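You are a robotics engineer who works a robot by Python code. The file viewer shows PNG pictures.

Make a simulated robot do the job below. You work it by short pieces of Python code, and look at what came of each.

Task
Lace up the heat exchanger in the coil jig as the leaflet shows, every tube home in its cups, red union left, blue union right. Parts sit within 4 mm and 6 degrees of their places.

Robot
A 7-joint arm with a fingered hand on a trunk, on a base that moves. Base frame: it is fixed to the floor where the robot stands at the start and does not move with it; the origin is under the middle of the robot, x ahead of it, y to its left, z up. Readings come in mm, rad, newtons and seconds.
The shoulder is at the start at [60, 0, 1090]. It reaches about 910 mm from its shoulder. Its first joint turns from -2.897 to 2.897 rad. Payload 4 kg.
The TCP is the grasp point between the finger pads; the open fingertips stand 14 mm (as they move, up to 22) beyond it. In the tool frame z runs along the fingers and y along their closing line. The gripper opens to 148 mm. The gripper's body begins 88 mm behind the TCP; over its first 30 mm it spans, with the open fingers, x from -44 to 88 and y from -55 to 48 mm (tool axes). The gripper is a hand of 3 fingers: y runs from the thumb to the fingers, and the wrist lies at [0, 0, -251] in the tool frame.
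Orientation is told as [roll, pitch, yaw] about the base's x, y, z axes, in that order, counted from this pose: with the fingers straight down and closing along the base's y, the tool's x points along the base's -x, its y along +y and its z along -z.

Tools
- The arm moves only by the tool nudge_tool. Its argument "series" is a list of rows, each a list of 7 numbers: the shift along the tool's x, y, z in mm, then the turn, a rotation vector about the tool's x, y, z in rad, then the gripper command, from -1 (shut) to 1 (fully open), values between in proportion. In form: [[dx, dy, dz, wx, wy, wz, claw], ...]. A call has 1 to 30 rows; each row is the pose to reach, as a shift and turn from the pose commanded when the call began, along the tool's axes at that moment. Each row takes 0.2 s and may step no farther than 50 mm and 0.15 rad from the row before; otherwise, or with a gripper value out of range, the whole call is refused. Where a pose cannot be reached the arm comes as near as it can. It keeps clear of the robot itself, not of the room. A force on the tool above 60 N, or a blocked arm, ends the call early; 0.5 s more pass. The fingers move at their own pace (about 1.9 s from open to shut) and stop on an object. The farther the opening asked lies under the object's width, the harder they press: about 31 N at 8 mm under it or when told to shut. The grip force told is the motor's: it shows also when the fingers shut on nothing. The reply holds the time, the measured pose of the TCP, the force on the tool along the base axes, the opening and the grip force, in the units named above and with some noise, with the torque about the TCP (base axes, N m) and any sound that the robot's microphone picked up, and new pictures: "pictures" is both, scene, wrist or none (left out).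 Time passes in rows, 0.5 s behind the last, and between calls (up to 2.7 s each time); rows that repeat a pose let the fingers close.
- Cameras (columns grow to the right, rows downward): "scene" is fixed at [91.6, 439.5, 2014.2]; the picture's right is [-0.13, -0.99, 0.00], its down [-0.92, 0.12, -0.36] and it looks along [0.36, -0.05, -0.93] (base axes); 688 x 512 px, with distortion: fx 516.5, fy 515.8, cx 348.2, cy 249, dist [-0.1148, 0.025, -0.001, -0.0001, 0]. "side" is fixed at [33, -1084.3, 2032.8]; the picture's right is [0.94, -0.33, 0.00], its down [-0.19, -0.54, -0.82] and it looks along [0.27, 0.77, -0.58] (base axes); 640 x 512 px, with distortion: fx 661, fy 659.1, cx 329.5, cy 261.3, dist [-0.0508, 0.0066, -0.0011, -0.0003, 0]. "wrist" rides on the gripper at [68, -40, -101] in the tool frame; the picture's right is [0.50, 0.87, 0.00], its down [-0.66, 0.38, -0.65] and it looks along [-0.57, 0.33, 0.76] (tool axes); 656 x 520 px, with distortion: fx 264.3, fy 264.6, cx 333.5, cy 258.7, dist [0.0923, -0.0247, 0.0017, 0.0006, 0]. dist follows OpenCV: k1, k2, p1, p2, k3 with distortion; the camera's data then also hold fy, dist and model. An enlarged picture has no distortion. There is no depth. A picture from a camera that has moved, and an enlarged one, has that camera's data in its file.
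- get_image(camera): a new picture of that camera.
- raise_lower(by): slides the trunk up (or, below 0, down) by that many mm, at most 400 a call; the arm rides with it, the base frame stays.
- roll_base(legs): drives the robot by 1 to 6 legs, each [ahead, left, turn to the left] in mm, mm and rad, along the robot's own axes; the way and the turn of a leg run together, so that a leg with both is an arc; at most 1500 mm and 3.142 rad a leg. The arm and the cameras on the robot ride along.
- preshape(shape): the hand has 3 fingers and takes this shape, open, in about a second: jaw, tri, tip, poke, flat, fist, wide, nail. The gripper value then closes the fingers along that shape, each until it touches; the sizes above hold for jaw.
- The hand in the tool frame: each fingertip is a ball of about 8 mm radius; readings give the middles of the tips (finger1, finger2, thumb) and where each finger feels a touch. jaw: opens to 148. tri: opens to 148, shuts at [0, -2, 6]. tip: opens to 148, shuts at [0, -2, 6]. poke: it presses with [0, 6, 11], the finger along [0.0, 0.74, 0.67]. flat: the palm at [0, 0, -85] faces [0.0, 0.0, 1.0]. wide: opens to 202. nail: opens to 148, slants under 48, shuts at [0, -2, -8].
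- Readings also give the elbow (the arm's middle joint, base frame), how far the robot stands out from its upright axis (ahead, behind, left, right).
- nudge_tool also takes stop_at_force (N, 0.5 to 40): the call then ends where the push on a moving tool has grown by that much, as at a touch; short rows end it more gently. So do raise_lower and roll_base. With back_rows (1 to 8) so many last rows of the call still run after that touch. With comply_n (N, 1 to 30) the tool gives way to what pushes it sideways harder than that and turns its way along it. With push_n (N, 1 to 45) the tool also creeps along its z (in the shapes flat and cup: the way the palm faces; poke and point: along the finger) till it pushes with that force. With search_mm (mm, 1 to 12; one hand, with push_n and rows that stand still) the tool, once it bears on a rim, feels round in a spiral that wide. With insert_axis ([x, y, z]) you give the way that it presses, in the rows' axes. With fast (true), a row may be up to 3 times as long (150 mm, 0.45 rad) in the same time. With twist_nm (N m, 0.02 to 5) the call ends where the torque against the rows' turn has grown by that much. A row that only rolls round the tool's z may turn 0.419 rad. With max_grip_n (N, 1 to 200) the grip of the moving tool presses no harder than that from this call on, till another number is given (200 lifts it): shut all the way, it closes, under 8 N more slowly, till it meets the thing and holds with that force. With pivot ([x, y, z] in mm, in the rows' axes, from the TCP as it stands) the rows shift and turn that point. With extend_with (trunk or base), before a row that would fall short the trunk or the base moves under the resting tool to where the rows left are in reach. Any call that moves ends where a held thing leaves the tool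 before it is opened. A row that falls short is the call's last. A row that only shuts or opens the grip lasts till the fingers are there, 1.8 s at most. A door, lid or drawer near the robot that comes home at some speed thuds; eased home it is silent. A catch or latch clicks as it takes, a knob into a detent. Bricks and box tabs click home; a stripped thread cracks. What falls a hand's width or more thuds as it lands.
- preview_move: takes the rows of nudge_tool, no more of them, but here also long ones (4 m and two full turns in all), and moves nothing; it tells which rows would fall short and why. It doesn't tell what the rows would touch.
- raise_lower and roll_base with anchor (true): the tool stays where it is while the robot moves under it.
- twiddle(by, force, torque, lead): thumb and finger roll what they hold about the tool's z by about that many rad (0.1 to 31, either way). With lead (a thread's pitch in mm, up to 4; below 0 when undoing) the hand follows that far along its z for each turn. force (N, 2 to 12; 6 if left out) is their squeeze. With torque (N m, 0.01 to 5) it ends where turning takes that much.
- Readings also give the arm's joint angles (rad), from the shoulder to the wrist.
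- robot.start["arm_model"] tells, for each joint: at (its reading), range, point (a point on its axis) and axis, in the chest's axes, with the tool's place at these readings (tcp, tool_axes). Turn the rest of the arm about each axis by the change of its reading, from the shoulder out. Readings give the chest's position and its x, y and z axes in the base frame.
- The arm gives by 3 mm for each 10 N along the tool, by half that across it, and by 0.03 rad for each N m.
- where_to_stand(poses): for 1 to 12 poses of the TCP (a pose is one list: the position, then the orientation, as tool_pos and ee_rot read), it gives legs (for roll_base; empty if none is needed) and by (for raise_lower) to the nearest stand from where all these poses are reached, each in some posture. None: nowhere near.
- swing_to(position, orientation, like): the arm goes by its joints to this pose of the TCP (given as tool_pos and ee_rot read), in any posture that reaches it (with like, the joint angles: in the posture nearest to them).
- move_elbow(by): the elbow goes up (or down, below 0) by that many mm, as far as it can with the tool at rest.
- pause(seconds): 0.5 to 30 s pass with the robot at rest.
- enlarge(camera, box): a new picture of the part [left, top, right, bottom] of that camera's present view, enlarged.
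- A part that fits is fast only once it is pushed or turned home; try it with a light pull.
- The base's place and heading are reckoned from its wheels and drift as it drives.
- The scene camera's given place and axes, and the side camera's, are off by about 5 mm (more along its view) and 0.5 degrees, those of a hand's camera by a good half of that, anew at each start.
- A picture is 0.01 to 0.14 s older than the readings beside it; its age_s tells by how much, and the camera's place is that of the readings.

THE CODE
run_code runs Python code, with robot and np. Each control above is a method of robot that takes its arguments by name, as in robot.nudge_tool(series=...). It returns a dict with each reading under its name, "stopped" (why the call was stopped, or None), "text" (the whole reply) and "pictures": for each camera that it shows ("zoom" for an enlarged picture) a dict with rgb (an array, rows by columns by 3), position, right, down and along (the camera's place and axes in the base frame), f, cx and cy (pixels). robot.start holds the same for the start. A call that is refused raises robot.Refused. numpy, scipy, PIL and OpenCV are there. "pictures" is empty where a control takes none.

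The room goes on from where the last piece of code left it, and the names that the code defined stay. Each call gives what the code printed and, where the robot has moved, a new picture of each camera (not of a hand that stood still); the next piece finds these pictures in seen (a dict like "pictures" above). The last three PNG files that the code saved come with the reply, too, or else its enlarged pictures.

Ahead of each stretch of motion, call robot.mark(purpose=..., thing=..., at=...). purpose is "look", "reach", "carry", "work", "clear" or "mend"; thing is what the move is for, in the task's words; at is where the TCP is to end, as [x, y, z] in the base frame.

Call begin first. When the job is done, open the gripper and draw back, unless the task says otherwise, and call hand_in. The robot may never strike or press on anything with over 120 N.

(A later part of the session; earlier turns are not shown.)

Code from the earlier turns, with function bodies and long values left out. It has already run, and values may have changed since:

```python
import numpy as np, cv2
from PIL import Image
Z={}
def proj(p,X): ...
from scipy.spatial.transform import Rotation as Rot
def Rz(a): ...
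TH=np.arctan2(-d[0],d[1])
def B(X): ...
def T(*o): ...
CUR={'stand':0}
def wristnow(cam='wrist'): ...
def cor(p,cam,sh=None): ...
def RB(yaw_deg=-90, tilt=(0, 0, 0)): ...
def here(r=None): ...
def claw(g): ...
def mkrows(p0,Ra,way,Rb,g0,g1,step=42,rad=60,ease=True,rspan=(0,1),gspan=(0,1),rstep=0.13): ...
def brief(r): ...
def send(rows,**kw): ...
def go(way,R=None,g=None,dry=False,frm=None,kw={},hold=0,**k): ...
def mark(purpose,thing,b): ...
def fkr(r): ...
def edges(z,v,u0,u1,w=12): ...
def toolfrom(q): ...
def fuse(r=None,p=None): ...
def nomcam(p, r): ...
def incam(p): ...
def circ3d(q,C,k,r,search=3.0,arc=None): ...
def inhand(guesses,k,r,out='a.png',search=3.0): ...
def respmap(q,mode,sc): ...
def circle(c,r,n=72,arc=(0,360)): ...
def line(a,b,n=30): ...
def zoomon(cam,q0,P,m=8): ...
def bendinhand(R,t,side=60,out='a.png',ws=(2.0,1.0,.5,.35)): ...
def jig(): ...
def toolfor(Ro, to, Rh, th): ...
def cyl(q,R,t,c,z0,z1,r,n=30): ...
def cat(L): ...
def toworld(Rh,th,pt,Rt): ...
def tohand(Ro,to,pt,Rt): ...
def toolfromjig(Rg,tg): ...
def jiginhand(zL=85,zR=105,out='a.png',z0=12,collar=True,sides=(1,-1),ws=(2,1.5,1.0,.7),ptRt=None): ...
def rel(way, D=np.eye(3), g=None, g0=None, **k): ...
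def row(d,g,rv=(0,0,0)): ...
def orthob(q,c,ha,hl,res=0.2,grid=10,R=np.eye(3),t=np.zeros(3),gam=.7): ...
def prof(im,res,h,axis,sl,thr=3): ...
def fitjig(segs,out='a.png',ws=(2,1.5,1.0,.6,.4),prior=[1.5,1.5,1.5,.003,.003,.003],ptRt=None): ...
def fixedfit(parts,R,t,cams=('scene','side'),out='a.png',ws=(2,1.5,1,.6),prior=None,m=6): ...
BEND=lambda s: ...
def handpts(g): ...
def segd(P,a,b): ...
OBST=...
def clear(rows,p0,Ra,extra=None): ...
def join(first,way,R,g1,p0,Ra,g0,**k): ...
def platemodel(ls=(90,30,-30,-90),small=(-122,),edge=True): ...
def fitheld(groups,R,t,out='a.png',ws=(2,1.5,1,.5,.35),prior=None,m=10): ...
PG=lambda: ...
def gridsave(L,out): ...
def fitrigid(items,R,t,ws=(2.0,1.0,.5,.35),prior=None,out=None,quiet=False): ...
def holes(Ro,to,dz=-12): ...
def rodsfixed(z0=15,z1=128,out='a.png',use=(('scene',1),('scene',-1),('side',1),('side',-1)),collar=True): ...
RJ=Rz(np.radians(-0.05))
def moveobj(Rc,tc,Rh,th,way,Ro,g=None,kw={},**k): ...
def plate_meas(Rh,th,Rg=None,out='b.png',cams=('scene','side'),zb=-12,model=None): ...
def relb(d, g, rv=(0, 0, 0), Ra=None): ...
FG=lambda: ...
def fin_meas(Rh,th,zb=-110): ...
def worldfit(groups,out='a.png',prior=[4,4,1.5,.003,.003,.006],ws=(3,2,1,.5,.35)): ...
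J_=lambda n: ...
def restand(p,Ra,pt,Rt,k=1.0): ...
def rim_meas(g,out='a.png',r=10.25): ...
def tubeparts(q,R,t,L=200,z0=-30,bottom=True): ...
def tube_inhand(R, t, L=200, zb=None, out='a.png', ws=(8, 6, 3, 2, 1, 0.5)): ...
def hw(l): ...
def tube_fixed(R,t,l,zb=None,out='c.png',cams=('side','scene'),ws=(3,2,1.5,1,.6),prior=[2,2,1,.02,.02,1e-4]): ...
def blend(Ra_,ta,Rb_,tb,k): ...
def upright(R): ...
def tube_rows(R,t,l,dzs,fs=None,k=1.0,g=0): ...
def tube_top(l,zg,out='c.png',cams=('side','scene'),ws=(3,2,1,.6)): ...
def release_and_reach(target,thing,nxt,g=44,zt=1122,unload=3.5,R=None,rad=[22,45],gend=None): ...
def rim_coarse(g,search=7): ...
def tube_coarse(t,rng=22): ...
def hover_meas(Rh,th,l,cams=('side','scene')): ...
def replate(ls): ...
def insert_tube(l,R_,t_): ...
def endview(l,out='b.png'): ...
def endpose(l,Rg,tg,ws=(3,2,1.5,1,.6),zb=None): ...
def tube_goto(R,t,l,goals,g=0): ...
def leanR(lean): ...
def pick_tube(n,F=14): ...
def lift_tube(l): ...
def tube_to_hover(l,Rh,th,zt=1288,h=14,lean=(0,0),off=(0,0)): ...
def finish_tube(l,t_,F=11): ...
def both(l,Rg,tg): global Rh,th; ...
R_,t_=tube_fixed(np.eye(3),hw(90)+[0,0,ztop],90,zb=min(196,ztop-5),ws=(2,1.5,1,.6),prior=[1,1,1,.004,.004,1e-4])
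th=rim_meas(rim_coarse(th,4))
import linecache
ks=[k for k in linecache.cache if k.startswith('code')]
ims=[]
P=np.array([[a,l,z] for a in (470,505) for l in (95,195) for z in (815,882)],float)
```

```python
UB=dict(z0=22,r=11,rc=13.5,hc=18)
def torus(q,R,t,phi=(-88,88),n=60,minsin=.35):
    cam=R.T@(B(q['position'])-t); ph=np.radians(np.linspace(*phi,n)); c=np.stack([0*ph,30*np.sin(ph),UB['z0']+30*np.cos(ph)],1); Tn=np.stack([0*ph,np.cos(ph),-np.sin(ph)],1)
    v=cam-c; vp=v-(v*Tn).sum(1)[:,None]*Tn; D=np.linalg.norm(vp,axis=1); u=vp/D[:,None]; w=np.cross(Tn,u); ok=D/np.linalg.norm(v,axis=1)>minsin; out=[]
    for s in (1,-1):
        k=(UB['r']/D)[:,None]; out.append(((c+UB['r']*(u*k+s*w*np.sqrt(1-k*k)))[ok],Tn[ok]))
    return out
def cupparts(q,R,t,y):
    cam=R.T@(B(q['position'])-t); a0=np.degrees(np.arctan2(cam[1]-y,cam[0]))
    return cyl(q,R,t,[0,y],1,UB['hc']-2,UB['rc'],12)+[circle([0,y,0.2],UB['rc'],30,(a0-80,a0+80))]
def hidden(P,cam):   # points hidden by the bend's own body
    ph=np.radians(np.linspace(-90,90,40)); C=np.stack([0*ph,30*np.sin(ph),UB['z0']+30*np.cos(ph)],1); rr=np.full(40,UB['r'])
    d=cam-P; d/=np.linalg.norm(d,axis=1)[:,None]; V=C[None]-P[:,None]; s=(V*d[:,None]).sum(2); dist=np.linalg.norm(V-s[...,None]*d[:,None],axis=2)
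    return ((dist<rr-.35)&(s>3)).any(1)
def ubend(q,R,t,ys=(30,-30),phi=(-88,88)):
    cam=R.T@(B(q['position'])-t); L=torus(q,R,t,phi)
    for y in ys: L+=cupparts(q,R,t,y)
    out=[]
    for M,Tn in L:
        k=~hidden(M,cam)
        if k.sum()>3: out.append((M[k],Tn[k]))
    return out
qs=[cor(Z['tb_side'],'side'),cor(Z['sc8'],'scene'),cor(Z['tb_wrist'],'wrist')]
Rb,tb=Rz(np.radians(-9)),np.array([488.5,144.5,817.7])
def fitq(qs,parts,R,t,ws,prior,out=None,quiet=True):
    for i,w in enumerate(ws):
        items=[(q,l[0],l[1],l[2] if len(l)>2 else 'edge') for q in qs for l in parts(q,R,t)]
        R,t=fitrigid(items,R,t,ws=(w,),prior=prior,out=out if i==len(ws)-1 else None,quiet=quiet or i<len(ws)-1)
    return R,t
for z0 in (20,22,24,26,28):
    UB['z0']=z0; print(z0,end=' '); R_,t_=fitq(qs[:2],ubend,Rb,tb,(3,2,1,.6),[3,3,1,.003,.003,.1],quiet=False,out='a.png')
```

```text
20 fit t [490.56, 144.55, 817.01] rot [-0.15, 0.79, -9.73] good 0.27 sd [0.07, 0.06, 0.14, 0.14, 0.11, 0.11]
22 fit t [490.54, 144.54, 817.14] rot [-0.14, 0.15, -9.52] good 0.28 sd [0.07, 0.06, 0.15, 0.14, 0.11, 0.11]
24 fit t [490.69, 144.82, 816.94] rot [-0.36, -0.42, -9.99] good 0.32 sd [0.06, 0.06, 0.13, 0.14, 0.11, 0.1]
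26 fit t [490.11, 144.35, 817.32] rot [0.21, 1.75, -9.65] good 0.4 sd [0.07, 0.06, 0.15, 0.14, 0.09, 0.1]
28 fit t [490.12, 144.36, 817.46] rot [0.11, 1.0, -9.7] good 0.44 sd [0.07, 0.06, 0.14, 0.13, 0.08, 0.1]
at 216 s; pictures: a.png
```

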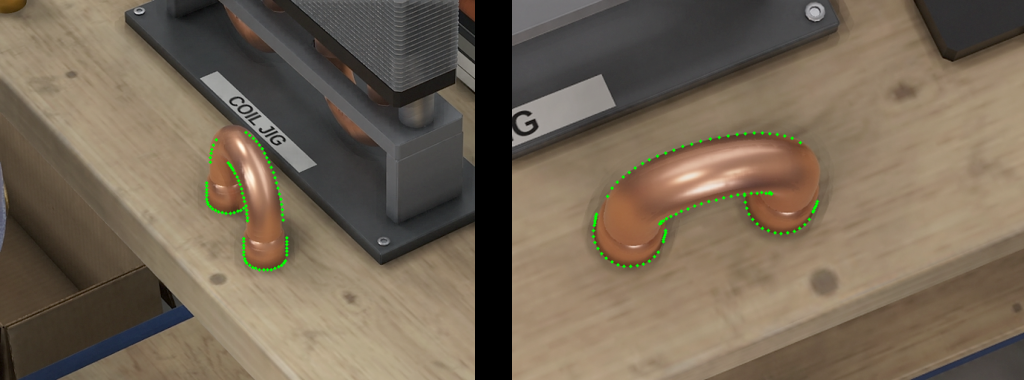

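```python
tb=np.array([490.1,144.4,817.6]); Rb=Rz(np.radians(-9.7))
for z0 in (27,28,29,30,31,32):
  for r_,rc in ((11,13.5),(11.5,13.5),(11,13),(11,14)):
    UB.update(z0=z0,r=r_,rc=rc); print(z0,r_,rc,end=' '); R_,t_=fitq(qs[:2],ubend,Rb,tb,(1.5,1,.6),[3,3,1,.003,.003,.1],quiet=False)
```

```text
27 11 13.5 fit t [490.43, 144.51, 817.2] rot [0.11, 1.12, -9.52] good 0.37 sd [0.07, 0.06, 0.14, 0.14, 0.09, 0.1]
27 11.5 13.5 fit t [490.58, 144.53, 817.07] rot [0.05, 0.47, -9.52] good 0.31 sd [0.07, 0.06, 0.15, 0.14, 0.1, 0.11]
27 11 13 fit t [489.81, 144.78, 816.84] rot [0.23, 1.85, -10.03] good 0.49 sd [0.05, 0.05, 0.12, 0.13, 0.09, 0.09]
27 11 14 fit t [491.36, 144.89, 817.0] rot [0.19, 0.32, -10.03] good 0.3 sd [0.06, 0.06, 0.16, 0.14, 0.1, 0.1]
28 11 13.5 fit t [490.38, 144.48, 817.29] rot [0.09, 0.82, -9.46] good 0.38 sd [0.07, 0.06, 0.15, 0.14, 0.09, 0.1]
28 11.5 13.5 fit t [490.54, 144.52, 817.15] rot [0.06, 0.2, -9.43] good 0.31 sd [0.07, 0.06, 0.15, 0.14, 0.09, 0.11]
28 11 13 fit t [489.84, 144.79, 816.87] rot [0.24, 1.51, -9.99] good 0.51 sd [0.05, 0.05, 0.12, 0.13, 0.08, 0.09]
28 11 14 fit t [491.34, 144.92, 817.05] rot [0.14, 0.06, -10.07] good 0.3 sd [0.06, 0.06, 0.16, 0.14, 0.09, 0.1]
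29 11 13.5 fit t [490.3, 144.44, 817.38] rot [0.04, 0.55, -9.56] good 0.4 sd [0.07, 0.06, 0.14, 0.13, 0.09, 0.1]
29 11.5 13.5 fit t [490.65, 144.73, 816.99] rot [-0.02, -0.06, -9.8] good 0.3 sd [0.06, 0.06, 0.14, 0.14, 0.1, 0.1]
29 11 13 fit t [489.88, 144.8, 816.91] rot [0.22, 1.15, -9.95] good 0.51 sd [0.05, 0.05, 0.12, 0.13, 0.08, 0.09]
29 11 14 fit t [491.36, 144.93, 817.05] rot [0.04, -0.21, -10.09] good 0.32 sd [0.06, 0.06, 0.15, 0.14, 0.09, 0.1]
30 11 13.5 fit t [490.58, 144.64, 817.16] rot [-0.02, 0.09, -9.66] good 0.39 sd [0.07, 0.06, 0.14, 0.13, 0.09, 0.1]
30 11.5 13.5 fit t [490.7, 144.74, 817.01] rot [-0.06, 0.32, -9.96] good 0.29 sd [0.06, 0.06, 0.14, 0.14, 0.1, 0.1]
30 11 13 fit t [489.86, 144.82, 816.97] rot [0.18, 0.85, -10.02] good 0.53 sd [0.06, 0.05, 0.11, 0.13, 0.08, 0.09]
30 11 14 fit t [491.4, 144.94, 817.08] rot [-0.02, -0.52, -10.1] good 0.36 sd [0.06, 0.06, 0.15, 0.14, 0.09, 0.1]
31 11 13.5 fit t [490.68, 144.81, 817.05] rot [-0.13, -0.21, -9.93] good 0.4 sd [0.06, 0.06, 0.13, 0.13, 0.09, 0.1]
31 11.5 13.5 fit t [490.71, 144.76, 817.01] rot [-0.08, 0.11, -9.99] good 0.33 sd [0.06, 0.06, 0.13, 0.14, 0.1, 0.1]
31 11 13 fit t [489.88, 144.83, 816.99] rot [0.12, 0.56, -10.01] good 0.56 sd [0.06, 0.05, 0.11, 0.12, 0.08, 0.09]
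31 11 14 fit t [491.37, 144.97, 817.12] rot [-0.09, -0.8, -10.1] good 0.38 sd [0.06, 0.06, 0.14, 0.14, 0.09, 0.1]
32 11 13.5 fit t [490.68, 144.86, 817.01] rot [-0.17, -0.44, -10.03] good 0.48 sd [0.06, 0.06, 0.13, 0.13, 0.08, 0.09]
32 11.5 13.5 fit t [490.74, 144.78, 816.94] rot [-0.09, -0.07, -9.96] good 0.33 sd [0.06, 0.06, 0.14, 0.14, 0.1, 0.1]
32 11 13 fit t [489.93, 144.83, 816.95] rot [0.08, 0.23, -10.01] good 0.63 sd [0.05, 0.05, 0.11, 0.12, 0.08, 0.08]
32 11 14 fit t [491.37, 144.99, 817.04] rot [-0.17, -1.05, -10.08] good 0.45 sd [0.06, 0.06, 0.14, 0.14, 0.09, 0.1]
at 216 s; pictures: none, as the robot has not moved
```

```python
for z0 in (32,33,34,35,36):
  for r_,rc in ((11,12.6),(11,13),(10.7,12.6)):
    UB.update(z0=z0,r=r_,rc=rc); print(z0,r_,rc,end=' '); R_,t_=fitq(qs[:2],ubend,Rb,tb,(1.5,1,.6),[3,3,1,.01,.01,.1],quiet=False)
UB.update(z0=33,r=11,rc=12.8); R_,t_=fitq(qs[:2],ubend,Rb,tb,(1.5,1,.6),[3,3,1,.01,.01,.1],quiet=False,out='a.png')
R2,t2=fitq(qs[2:],ubend,R_,t_,(2,1.5,1,.6),[3,3,1,.003,.003,.1],quiet=False,out='b.png')
```

```text
32 11 12.6 fit t [489.45, 144.79, 816.58] rot [0.34, 0.76, -9.87] good 0.63 sd [0.05, 0.05, 0.13, 0.18, 0.09, 0.08]
32 11 13 fit t [489.95, 144.84, 816.95] rot [0.12, 0.2, -9.99] good 0.63 sd [0.06, 0.05, 0.12, 0.17, 0.09, 0.08]
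32 10.7 12.6 fit t [489.46, 144.79, 816.55] rot [0.46, 0.95, -9.82] good 0.48 sd [0.05, 0.05, 0.13, 0.2, 0.09, 0.08]
33 11 12.6 fit t [489.52, 144.79, 816.49] rot [0.33, 0.44, -9.83] good 0.63 sd [0.05, 0.05, 0.13, 0.18, 0.08, 0.08]
33 11 13 fit t [490.0, 144.81, 816.9] rot [0.03, -0.16, -10.0] good 0.64 sd [0.05, 0.05, 0.12, 0.17, 0.08, 0.08]
33 10.7 12.6 fit t [489.49, 144.8, 816.56] rot [0.41, 0.64, -9.81] good 0.5 sd [0.05, 0.05, 0.14, 0.2, 0.09, 0.08]
34 11 12.6 fit t [489.6, 144.77, 816.3] rot [0.29, 0.1, -9.86] good 0.57 sd [0.05, 0.05, 0.15, 0.19, 0.08, 0.08]
34 11 13 fit t [490.05, 144.8, 816.87] rot [-0.04, -0.47, -9.94] good 0.61 sd [0.05, 0.05, 0.12, 0.17, 0.08, 0.08]
34 10.7 12.6 fit t [489.56, 144.8, 816.45] rot [0.4, 0.34, -9.83] good 0.47 sd [0.05, 0.05, 0.14, 0.2, 0.09, 0.08]
35 11 12.6 fit t [489.62, 144.77, 816.31] rot [0.3, -0.15, -9.84] good 0.53 sd [0.05, 0.05, 0.16, 0.2, 0.08, 0.08]
35 11 13 fit t [490.07, 144.81, 816.88] rot [-0.06, -0.75, -9.94] good 0.58 sd [0.05, 0.05, 0.12, 0.17, 0.08, 0.08]
35 10.7 12.6 fit t [489.58, 144.79, 816.44] rot [0.45, 0.03, -9.8] good 0.43 sd [0.05, 0.05, 0.15, 0.2, 0.09, 0.08]
36 11 12.6 fit t [489.65, 144.78, 816.39] rot [0.24, -0.44, -9.82] good 0.49 sd [0.05, 0.05, 0.15, 0.2, 0.08, 0.08]
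36 11 13 fit t [490.07, 144.83, 816.88] rot [-0.04, -0.95, -9.93] good 0.53 sd [0.05, 0.05, 0.12, 0.18, 0.08, 0.08]
36 10.7 12.6 fit t [489.6, 144.78, 816.44] rot [0.26, -0.23, -9.81] good 0.44 sd [0.05, 0.05, 0.15, 0.2, 0.09, 0.08]
fit t [489.75, 144.85, 816.75] rot [0.25, 0.12, -9.91] good 0.65 sd [0.05, 0.05, 0.12, 0.17, 0.08, 0.08]
fit t [489.42, 143.01, 812.14] rot [-0.02, -0.17, -10.1] good 0.67 sd [0.09, 0.34, 0.59, 0.16, 0.06, 0.06]
at 216 s; pictures: a.png, b.png
```

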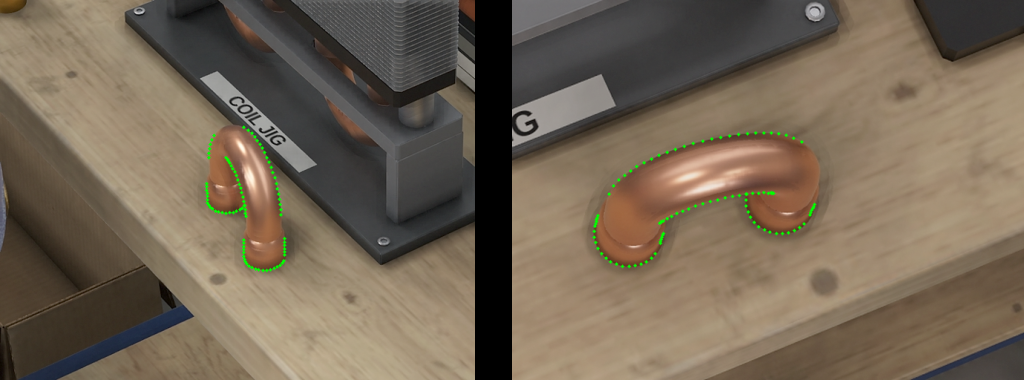

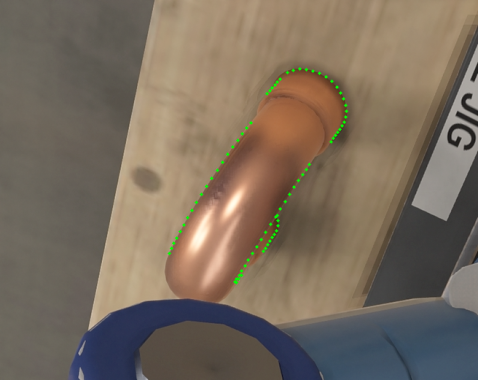

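```python
UB.update(z0=32.5,r=11,rc=12.8)
Rb,tb=fitq(qs[:2],ubend,R_,t_,(1,.6),[3,3,1,.002,.002,.1],quiet=False); tb[2]=817.4
yb=Rot.from_matrix(Rb).as_rotvec()[2]; Rb=Rz(yb)
OBST['in90']=(hw(90),hw(90)+[0,0,29],11); OBST.pop('stackL'); OBT=OBST.pop('topbend')
for i,z in enumerate((-4,-25,-50,-75,-100,-125)): OBST['stack%d'%i]=(hw(90)+[-19,40,z],hw(-90)+[-19,-40,z],5)
GB=np.array([-6.1,0,-5.7+3-62.5])   # bend origin in the hand
ptb,Rtb=toolfor(Rb,tb,np.eye(3),GB); print(ptb)
p0,Ra=fuse(); 
way=[[p0[0],p0[1],1125],[480,215,1135],[ptb[0]-4,ptb[1]+5,1000],ptb+[0,0,34]]
rows=mkrows(p0,Ra,way,Rtb,44,54,rad=[22,70,40],rspan=(.15,.7),gspan=(.3,.8)); g=CUR['g'];CUR['g']=44; print(len(rows),clear(rows,p0,Ra)); 
print(clear([relb([0,0,0],54,Ra=Rtb),relb([0,0,30],54,Ra=Rtb)],ptb,Rtb)); CUR['g']=g
print(robot.preview_move(series=rows+[list(np.array(rows[-1])+np.r_[Ra.T@[0,0,-34],0,0,0,0])])['text'])
```

```text
fit t [489.72, 144.84, 816.78] rot [0.26, 0.3, -9.9] good 0.66 sd [0.05, 0.05, 0.12, 0.1, 0.07, 0.08]
[495.7 143.8 882.6]
12 {'rodL': 6.2, 'rodR': 47.3, 'leaf': 176.0, 'sill': 236.3, 'in-90': 31.3, 'in-30': 36.5, 'in30': 9.0, 'in90': 7.5, 'stack0': 16.1, 'stack1': 17.7, 'stack2': 18.7, 'stack3': 17.6, 'stack4': 16.5, 'stack5': 23.7}
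{'rodL': 142.4, 'rodR': 47.3, 'leaf': 160.0, 'sill': 348.0, 'in-90': 31.3, 'in-30': 41.2, 'in30': 78.6, 'in90': 121.6, 'stack0': 17.5, 'stack1': 17.4, 'stack2': 17.3, 'stack3': 21.0, 'stack4': 16.4, 'stack5': 16.6}
every row is in reach
fingertips at the last pose, as now bent (base frame): [[448.0, 284.0, 878.0], [450.0, 255.0, 878.0], [427.0, 267.0, 879.0]]
at 216 s; pictures: scene, wrist, side
```

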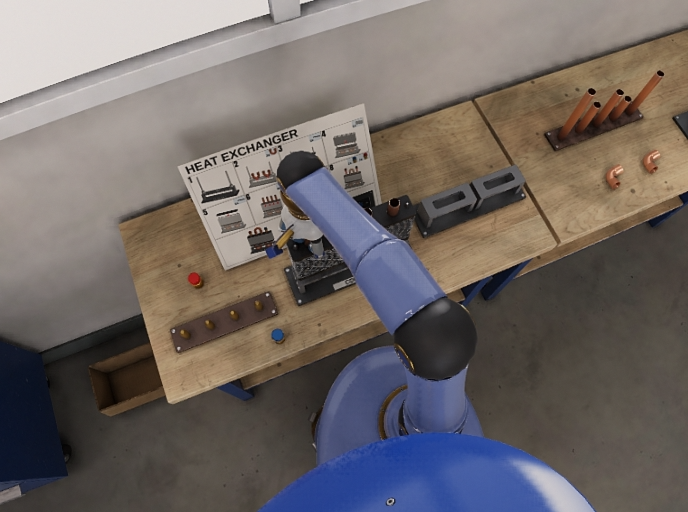

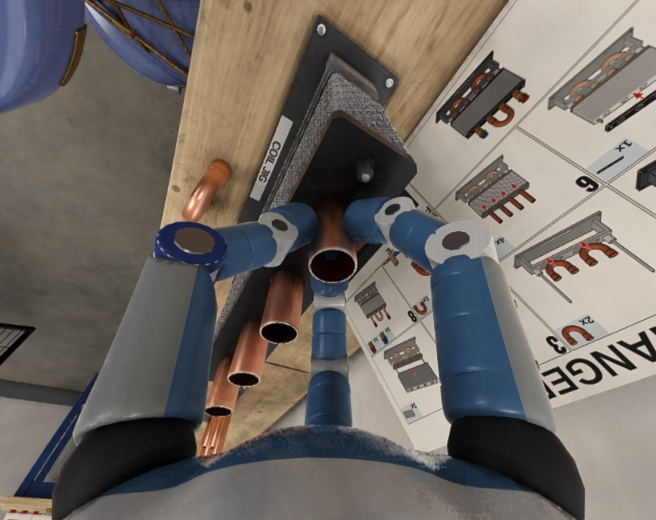

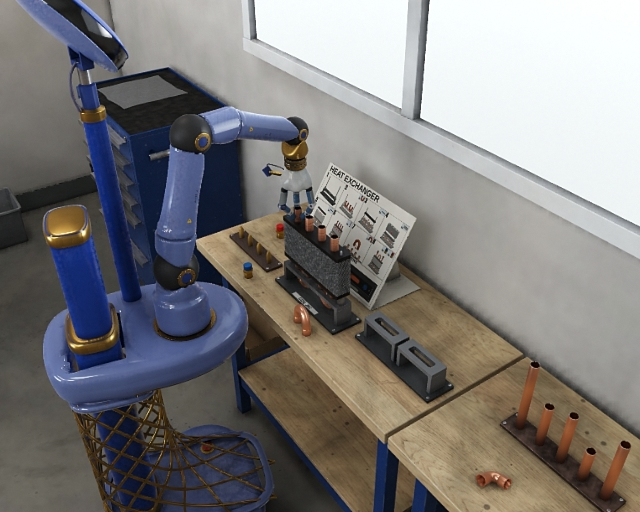

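```python
p0,Ra=fuse(); mark('clear','tube',p0+[0,0,45])
send([relb([.8,-.5,.9],44,Ra=Ra),relb([1.2,-.7,1.5],44,Ra=Ra),relb([1.2,-.7,2.5],44,Ra=Ra)]); CUR['g']=44
p0,Ra=fuse(); mark('reach','top return bend',ptb)
way=[[p0[0],p0[1],1132],[478,215,1140],[ptb[0]-5,ptb[1]+5,1000],ptb+[0,0,34]]
rows=mkrows(p0,Ra,way,Rtb,44,54,rad=[22,70,40],rspan=(.15,.7),gspan=(.3,.8)); print(len(rows),clear(rows,p0,Ra))
send(rows); CUR['g']=54
def bend_inhand(R,t,ws=(3,2,1,.6,.4),prior=[3,3,3,.02,.02,.03],out='a.png',phi=(-88,88),ys=(30,-30)):
    q0=incam(wristnow()); P=np.array([[a,l,z] for a in (-14,14) for l in (-44,44) for z in (0,70)],float)
    q=incam(zoomon('wrist',q0,P@R.T+t,2))
    return fitq([q],lambda q,R,t:ubend(q,R,t,ys,phi),R,t,ws,prior,out=out,quiet=False)
pt,Rt=fuse(); Rg,tg=tohand(Rb,tb,pt,Rt); print(tg)
Rh,th=bend_inhand(Rg,tg,prior=[3,3,2,.004,.004,.03])
for l in (90,30,-30,-90): tube_top(l,39.8,cams=('side','scene'))
```

```text
t 217.4 stop None | bench [ 589.4  309.  1079.1] rot [0.12, -0.4, 0.19] | F [-0.7  0.2  0.3] M [-0.02, 0.04, 0.02] gap 43.6 grip 0.1 tips [[24.8, 15.0, 5.0], [-24.3, 13.8, 6.4], [-0.2, -28.1, 5.0]]
    ["joints allow a turn about the tool's z of: [2.793, -3.316]"]
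12 {'rodL': 8.5, 'rodR': 47.3, 'leaf': 176.0, 'sill': 234.3, 'in-90': 31.3, 'in-30': 37.6, 'in30': 10.6, 'in90': 8.1, 'stack0': 16.6, 'stack1': 17.7, 'stack2': 19.2, 'stack3': 17.7, 'stack4': 16.5, 'stack5': 23.7}
t 220.2 stop None | bench [493.7 141.1 918.9] rot [-0.09, 0.3, -10.13] | F [-0.4  0.   0.7] M [0.01, 0.03, -0.01] gap 54.3 grip 0.1 tips [[31.1, 17.2, 4.9], [-29.3, 17.3, 6.1], [-0.1, -34.8, 5.6]]
    ["joints allow a turn about the tool's z of: [4.189, -2.967]"]
[  -3.3    2.1 -102. ]
fit t [-4.02, 2.62, -103.42] rot [-0.28, 0.41, 0.63] good 0.72 sd [0.06, 0.08, 0.29, 0.19, 0.08, 0.08]
fit t [588.89, 310.8, 1091.29] rot [-0.0, -0.0, -0.0] good 0.59 sd [0.16, 0.1, 0.26, 0.11, 0.11, 0.01]
top 90 [-0.26, 0.5, 39.44]
fit t [589.19, 250.56, 1090.49] rot [-0.0, -0.0, -0.0] good 0.62 sd [0.15, 0.1, 0.24, 0.11, 0.11, 0.01]
top 30 [0.09, 0.27, 38.61]
fit t [588.98, 189.47, 1091.81] rot [0.0, -0.0, -0.0] good 0.78 sd [0.12, 0.09, 0.16, 0.11, 0.11, 0.01]
top -30 [-0.08, -0.82, 39.9]
fit t [588.58, 129.63, 1091.69] rot [0.0, -0.0, -0.0] good 0.97 sd [0.11, 0.09, 0.14, 0.11, 0.11, 0.01]
top -90 [-0.44, -0.67, 39.75]
at 220 s; pictures: scene, wrist, side, a.png, c.png
```

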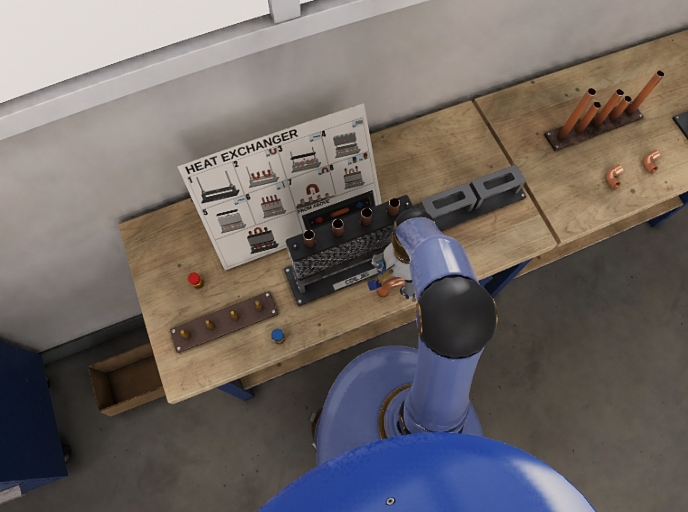

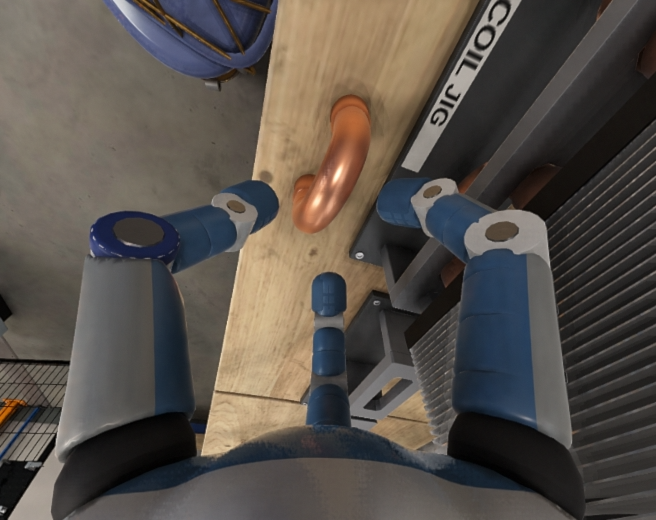

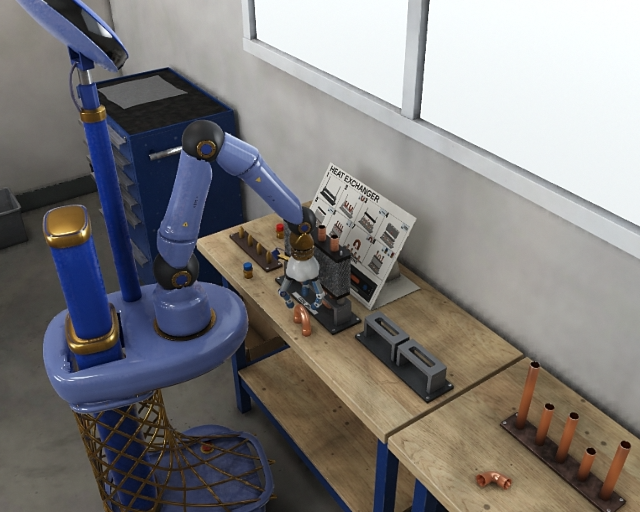

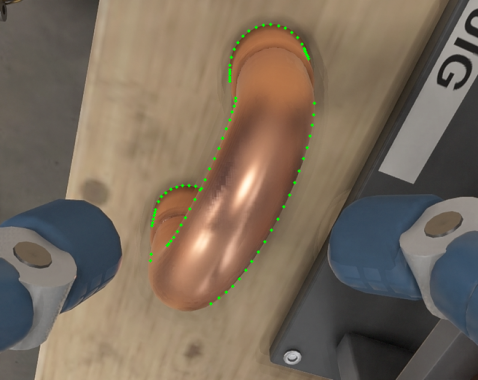

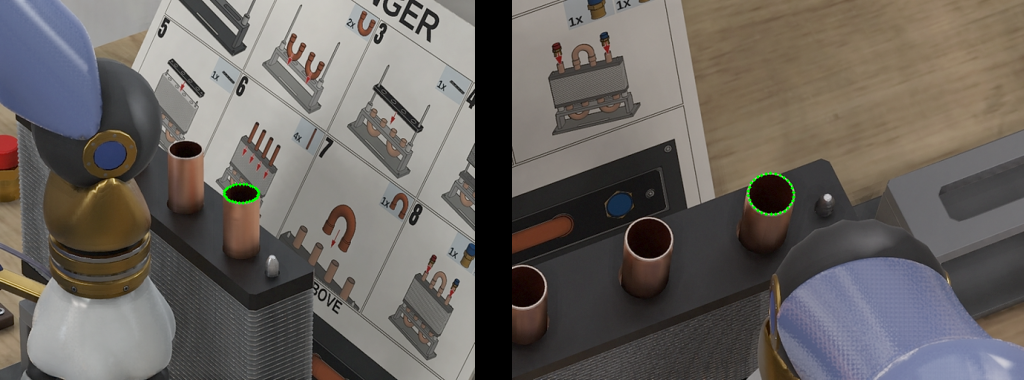

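```python
d=(th*.7+tg*.3)-GB; rv=np.array([0,0,np.radians(.4)]); print(d)
send([row(d*[f,f,k],g,rv*f) for f,k,g in ((.6,.2,54),(1,.52,52),(1,.8,50),(1,.94,48),(1,1,46))]); CUR['g']=46
Rh,th=bend_inhand(np.eye(3),GB,prior=[3,3,2,.004,.004,.03])
```

```text
[  2.3   2.5 -37.8]
t 221.5 stop None | bench [496.6 144.8 880.5] rot [-0.2, 0.3, -9.55] | F [-0.4  0.2  0.1] M [-0.03, -0.01, -0.01] gap 44.8 grip 0.1 tips [[26.0, 14.7, 6.3], [-26.3, 15.4, 6.8], [-0.5, -30.6, 6.0]]
    ["joints allow a turn about the tool's z of: [4.189, -4.014]"]
fit t [-5.34, -1.28, -67.5] rot [-0.62, -0.16, 2.53] good 0.45 sd [0.06, 0.09, 0.33, 0.21, 0.1, 0.09]
at 222 s; pictures: scene, wrist, side, a.png
```

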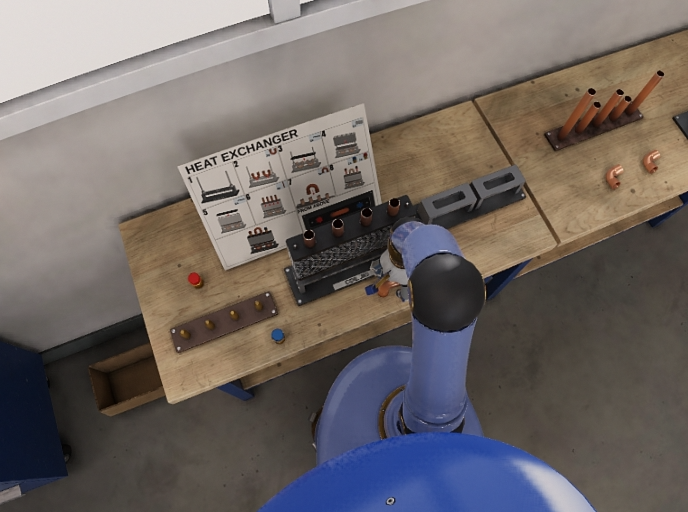

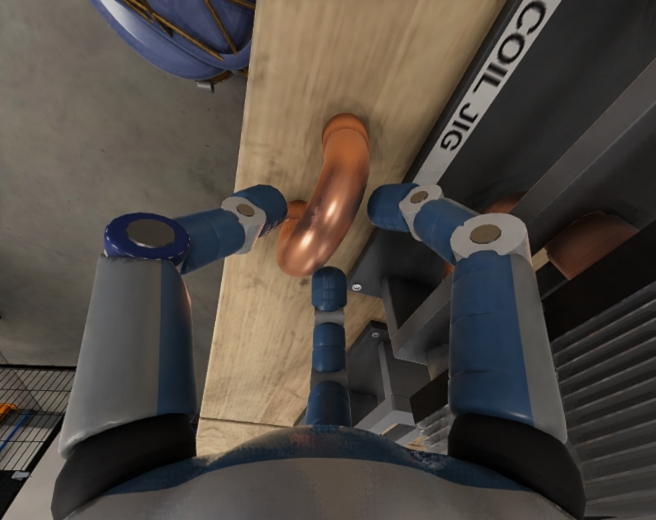

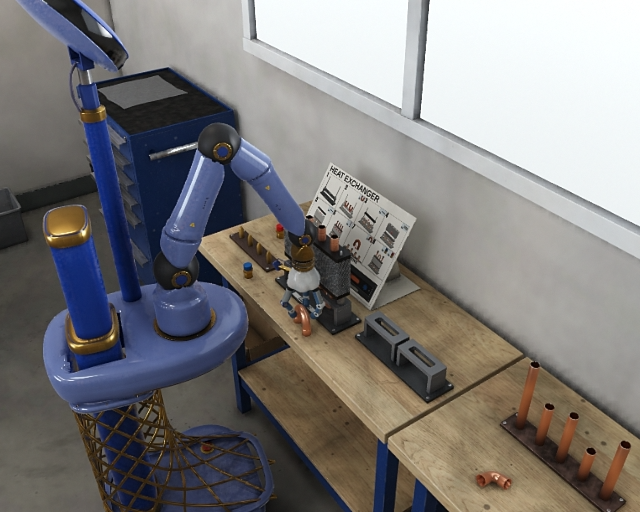

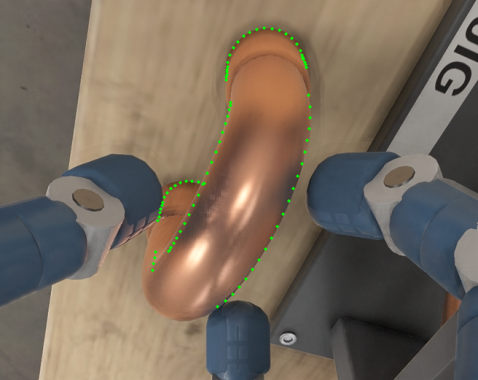

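```python
def torus(q,R,t,phi=(-90,90),n=900,step=1.6):
    cam=R.T@(B(q['position'])-t); ph=np.radians(np.linspace(*phi,n)); c=np.stack([0*ph,30*np.sin(ph),UB['z0']+30*np.cos(ph)],1); Tn=np.stack([0*ph,np.cos(ph),-np.sin(ph)],1)
    zl=np.linspace(23,UB['z0'],30)
    c=np.vstack([np.stack([0*zl,-30+0*zl,zl],1),c,np.stack([0*zl,30+0*zl,zl[::-1]],1)]); Tn=np.vstack([np.tile([0,0,1.],(30,1)),Tn,np.tile([0,0,-1.],(30,1))])
    v=cam-c; vp=v-(v*Tn).sum(1)[:,None]*Tn; D=np.linalg.norm(vp,axis=1); u=vp/D[:,None]; w=np.cross(Tn,u); ok=D>UB['r']*1.05; out=[]
    for s in (1,-1):
        k=np.minimum(.999,UB['r']/D)[:,None]; N=(u*k+s*w*np.sqrt(1-k*k)); P=c+UB['r']*N; vd=cam-P; vd/=np.linalg.norm(vd,axis=1)[:,None]; Tt=np.cross(N,vd)
        idx=[]; last=None
        for i in np.where(ok)[0]:
            if last is None or np.linalg.norm(np.cross(P[i]-P[last],vd[i]))>step: idx.append(i); last=i
        out.append((P[idx],Tt[idx],N[idx]))
    return out
def copper(q,X):
    uv=np.atleast_2d(proj(q,X@Rz(TH).T)); H_,W_=q['rgb'].shape[:2]; ok=(uv[:,0]>1)&(uv[:,1]>1)&(uv[:,0]<W_-2)&(uv[:,1]<H_-2)
    c=q['rgb'][np.clip(uv[:,1].astype(int),0,H_-1),np.clip(uv[:,0].astype(int),0,W_-1)].astype(float)
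    return ok&(c[:,0]>c[:,2]*1.12+2), ok&(c[:,2]>c[:,0]*1.15+3)
def ubend(q,R,t,ys=(30,-30),phi=(-90,90),mask=1.5):
    cam=R.T@(B(q['position'])-t); L=torus(q,R,t,phi)
    for y in ys:
        for M,Tn in cupparts(q,R,t,y):
            N=(M-[0,y,0])*[1,1,0]; L.append((M,Tn,N/np.linalg.norm(N,axis=1)[:,None]))
    out=[]
    for M,Tn,N in L:
        k=~hidden(M,cam)
        if mask:
            ci,bi=copper(q,(M-mask*N)@R.T+t); co,bo=copper(q,(M+mask*N)@R.T+t); k&=ci&~bo
        if k.sum()>3: out.append((M[k],Tn[k]))
    return out
def bend_inhand(R,t,ws=(2,1.5,1,.6,.4),prior=[3,3,3,.02,.02,.03],out='a.png'):
    q0=incam(wristnow()); P=np.array([[a,l,z] for a in (-14,14) for l in (-44,44) for z in (0,70)],float)
    q=incam(zoomon('wrist',q0,P@R.T+t,2))
    return fitq([q],ubend,R,t,ws,prior,out=out,quiet=False)
Rh,th=bend_inhand(np.eye(3),GB,prior=[3,3,2,.003,.003,.03])
pt,Rt=fuse(); print(tohand(Rb,tb,pt,Rt)[1])
```

```text
fit t [-7.71, -0.68, -62.99] rot [-0.15, 0.36, -0.25] good 0.8 sd [0.1, 0.08, 0.23, 0.14, 0.08, 0.15]
[ -6.9  -0.8 -62.4]
at 222 s; pictures: a.png
```

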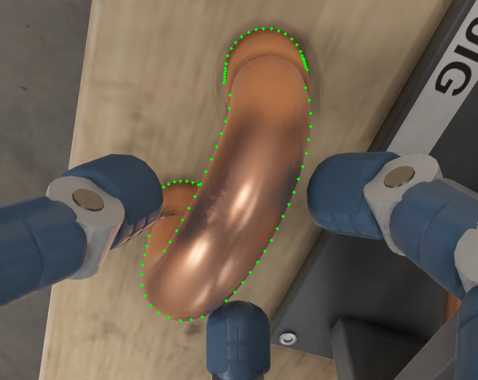

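```python
d=np.array([-.6,-.6,2.2])
send([row(d*.7,38),row(d,30),row(d,22),row(d,22)],max_grip_n=13); CUR['g']=22
Rh,th=bend_inhand(np.eye(3),np.array([-7.5,0,-65.2]),ws=(3,2,1.5,1,.6,.4),prior=[4,3,2,.06,.06,.06])
```

```text
t 223.0 stop None | bench [495.7 144.5 881.7] rot [-0.2, 0.3, -9.55] | F [-0.7 -0.1  0.2] M [-0.03, 0.04, 0.0] gap 28.1 grip 13.1 tips [[7.1, 9.5, 0.5], [-8.1, 9.0, 0.7], [-0.3, -22.6, 5.6]]
    ['mean force: [-0.52, 0.43, -0.22]', 'touch: [[8.0, 3.8, -0.1], [-8.6, 3.8, 0.4], [-0.1, -17.4, 3.8]]', "joints allow a turn about the tool's z of: [4.189, -4.014]"]
fit t [-10.61, 2.72, -57.61] rot [0.03, 1.59, -4.32] good 0.34 sd [0.1, 0.13, 0.32, 0.36, 0.13, 0.14]
at 223 s; pictures: scene, wrist, side, a.png
```

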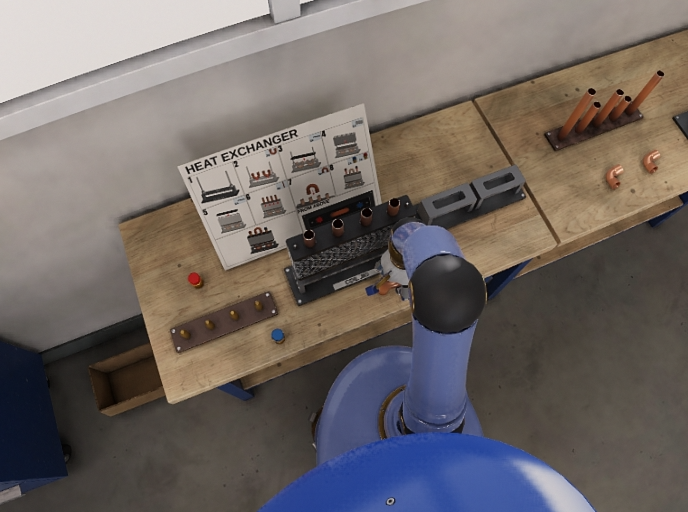

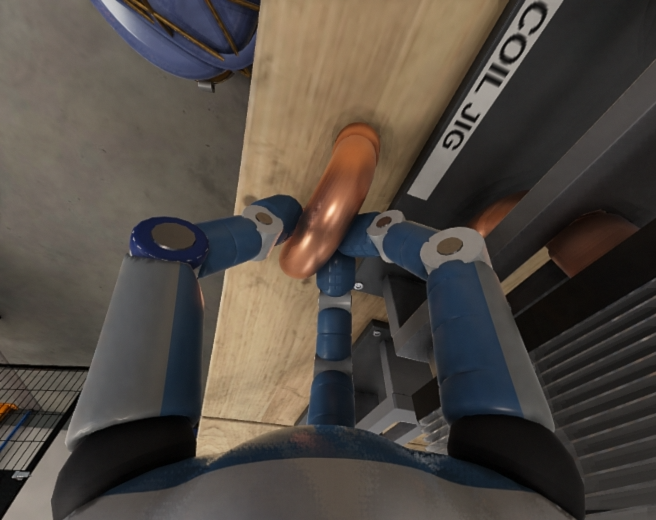

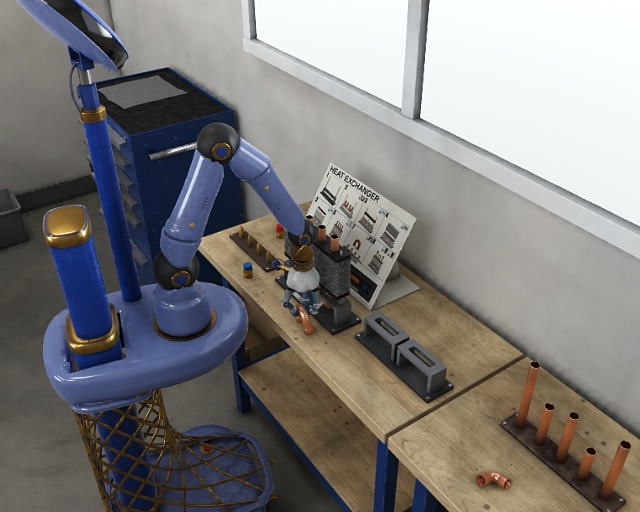

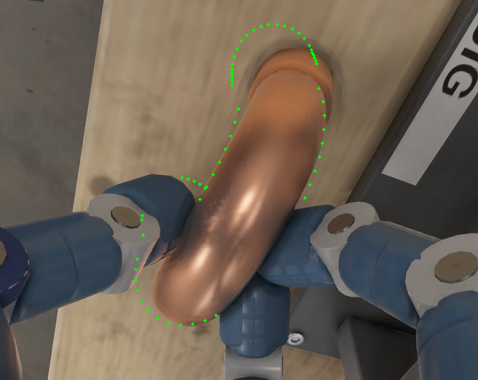

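```python
CR=np.array([0,0,62.5])
def bend_search(c,angs=(-24,-18,-12,-6,0,6),out='a.png'):
    q0=incam(wristnow()); P=np.array([[a,l,z] for a in (-16,26) for l in (-44,44) for z in (-62,10)],float)
    q=incam(zoomon('wrist',q0,P+c,2)); best=None
    for a in angs:
        R=Rot.from_rotvec([0,np.radians(a),0]).as_matrix()
        try: R,t=fitq([q],ubend,R,c-R@CR,(3,2,1.5,1,.6),[4,3,2,.04,.1,.04])
        except Exception as e: continue
        n=sum(len(l[0]) for l in ubend(q,R,t)); s=CUR['good']*n
        if best is None or s>best[0]: best=(s,R,t)
    return fitq([q],ubend,best[1],best[2],(1,.6,.4),[4,3,2,.04,.1,.04],out=out,quiet=False)
Rh,th=bend_search(np.array([-6.5,0,-2.5])); print('crown',th+Rh@CR)
pt,Rt=fuse(); Ro,to=toworld(Rh,th,pt,Rt); print(to)
q=cor(zoomon('side',cor(wristnow('side'),'side'),np.array([to+[0,-50,-5],to+[0,50,80]]),5),'side')
R_,t_=fitq([q],ubend,Ro,to,(2,1,.6),[2,2,2,.03,.05,.03],out='b.png',quiet=False)
```

```text
fit t [1.89, -0.33, -62.78] rot [2.94, -8.56, 0.27] good 0.59 sd [0.13, 0.11, 0.26, 0.4, 0.1, 0.19]
crown [-7.4 -3.5 -1.1]
[497.2 144.3 818. ]
fit t [496.69, 143.99, 818.63] rot [-0.86, -7.67, -8.97] good 0.55 sd [0.75, 1.2, 1.21, 0.32, 0.2, 0.17]
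at 223 s; pictures: a.png, b.png
```

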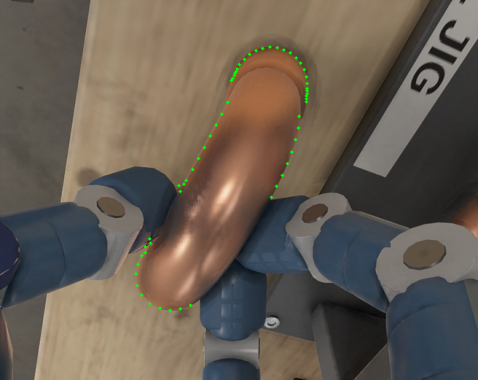

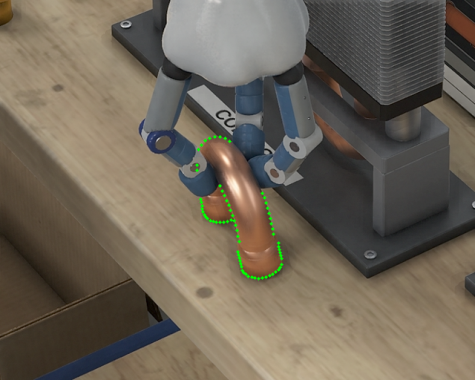

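```python
mark('carry','top return bend',(hw(30)+hw(-30))/2+[7,0,22+63])
send([row([-z*.08,z*.1,z],22) for z in (4,12,26,45,62,72)])
Rh,th=bend_search(np.array([-7,-1,-1.5]),angs=(-14,-8,-2)); print('crown',th+Rh@CR)
def bend_fixed(R,t,cams=('side','scene'),ws=(2,1.5,1,.6),prior=[2,2,2,.03,.05,.03],out='b.png',wrist=False):
    qs=[]
    for cam in cams:
        P=np.array([[a,l,z] for a in (-16,16) for l in (-46,46) for z in (-22,76)],float)
        qs.append(cor(zoomon(cam,cor(wristnow(cam),cam),P@R.T+t,2),cam))
    return fitq(qs,ubend,R,t,ws,prior,out=out,quiet=False)
pt,Rt=fuse(); Ro,to=toworld(Rh,th,pt,Rt); print(to,np.degrees(Rot.from_matrix(Ro).as_rotvec()))
R_,t_=bend_fixed(Ro,to,cams=('side',))
```

```text
t 224.6 stop None | bench [492.5 150.5 954.3] rot [-0.21, 0.25, -9.55] | F [-0.4  0.6 -1. ] M [0.01, 0.02, 0.02] gap 27.8 grip 12.6 tips [[7.1, 9.5, 0.5], [-7.1, 8.3, 1.6], [-0.3, -22.6, 5.6]]
    ['touch: [[5.7, 3.3, 0.5], [-6.9, 3.7, 1.3], [0.0, -17.1, 2.8]]', "joints allow a turn about the tool's z of: [3.142, -2.967]"]
fit t [2.85, 0.3, -63.13] rot [5.41, -9.63, 0.85] good 0.61 sd [0.13, 0.11, 0.26, 0.5, 0.12, 0.19]
crown [-7.6 -5.6 -1.8]
[494.2 151.4 891.3] [ 4.5 -9.9 -8.8]
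fit t [494.43, 149.31, 893.68] rot [-1.22, -9.56, -9.04] good 0.57 sd [0.72, 1.19, 1.11, 0.23, 0.19, 0.16]
at 225 s; pictures: scene, wrist, side, a.png, b.png
```

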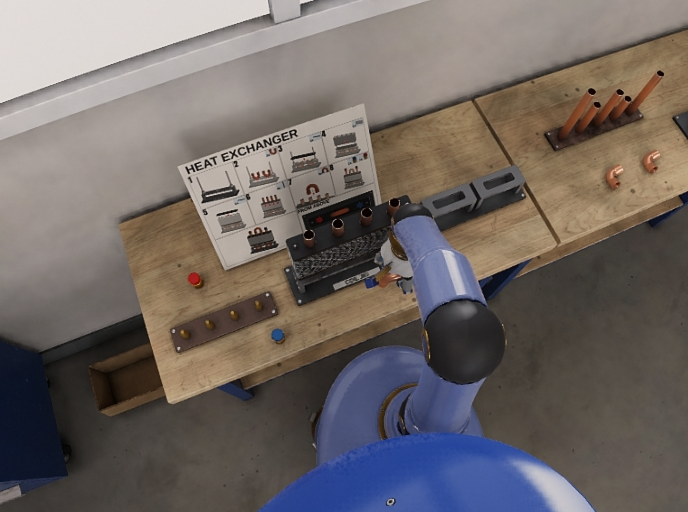

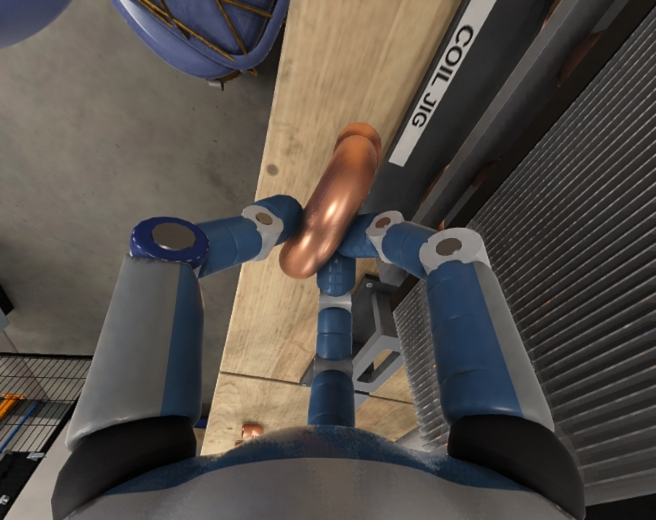

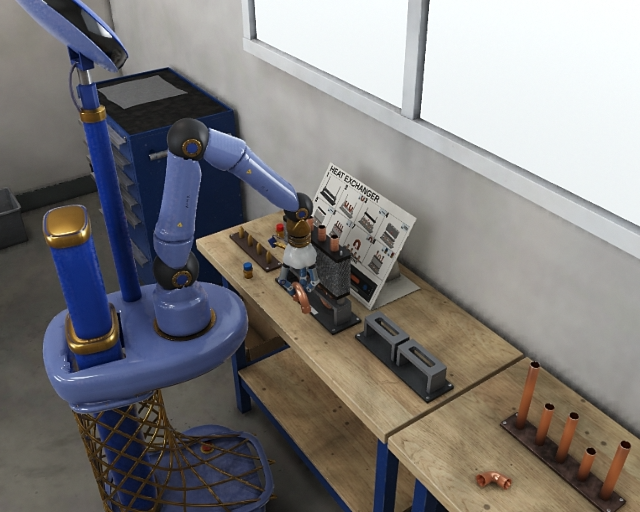

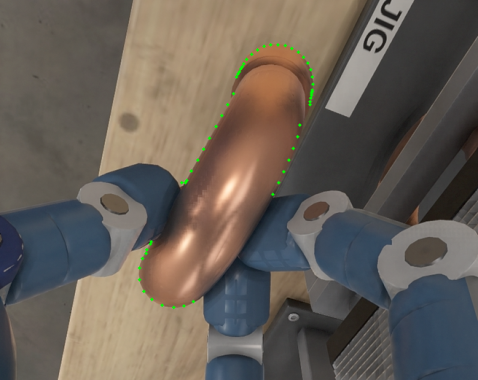

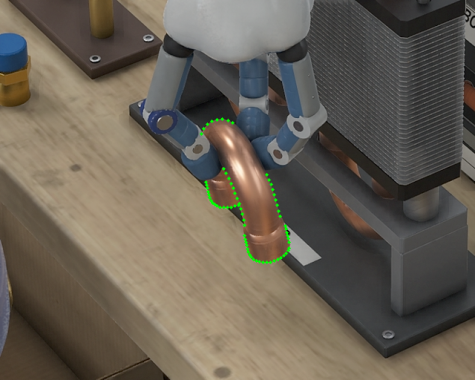

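```python
Rs,ts=tohand(R_,t_,pt,Rt); print(np.degrees(Rot.from_matrix(Rs).as_rotvec()),ts)
Rh,th=bend_inhand(Rs,ts+[0,1,-1],ws=(2,1.5,1,.6),prior=[2,2,2,.002,.01,.01]); print('crown',th+Rh@CR)
TOP={30:hw(30)+[-.3,.4,39.8],-30:hw(-30)+[-.05,-.8,39.8]}
MID=(TOP[30]+TOP[-30])/2; print(MID)
p0,Ra=fuse(); pt,Rt=toolfor(RJ,MID+[0,0,16],Rh,th); print(pt)
way=[[492,190,1195],[pt[0],pt[1],1195],pt]
ph=np.radians(np.linspace(-90,90,9)); bp=np.vstack([np.stack([0*ph,30*np.sin(ph),32.5+30*np.cos(ph)],1),[[0,30,10],[0,-30,10]]])
ex=np.array([list(RB().T@(th+Rh@b))+[13.5] for b in bp])
rows=mkrows(p0,Ra,way,Rt,22,22,rad=[50,25],step=38,rspan=(.25,.85)); print(len(rows),clear(rows,p0,Ra,ex))
pv=robot.preview_move(series=rows)['text']; print(pv)
```

```text
[-0.3 -9.8  0.6] [  3.4  -1.7 -60.7]
fit t [2.6, -0.23, -60.58] rot [-0.09, -9.91, 0.27] good 0.61 sd [0.11, 0.09, 0.18, 0.11, 0.1, 0.14]
crown [-8.2 -0.2  1. ]
[ 588.9  220.1 1091.7]
[ 596.8  220.2 1167.8]
12 {'rodL': 89.4, 'rodR': 55.6, 'leaf': 192.0, 'sill': 197.3, 'in-90': 36.6, 'in-30': 12.3, 'in30': 12.3, 'in90': 46.1, 'stack0': 26.2, 'stack1': 26.2, 'stack2': 26.2, 'stack3': 30.6, 'stack4': 41.1, 'stack5': 53.1}
every row is in reach
fingertips at the last pose, as now bent (base frame): [[525.0, 379.0, 1165.0], [529.0, 366.0, 1165.0], [497.0, 364.0, 1167.0]]
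at 225 s; pictures: scene, wrist, side, a.png
```

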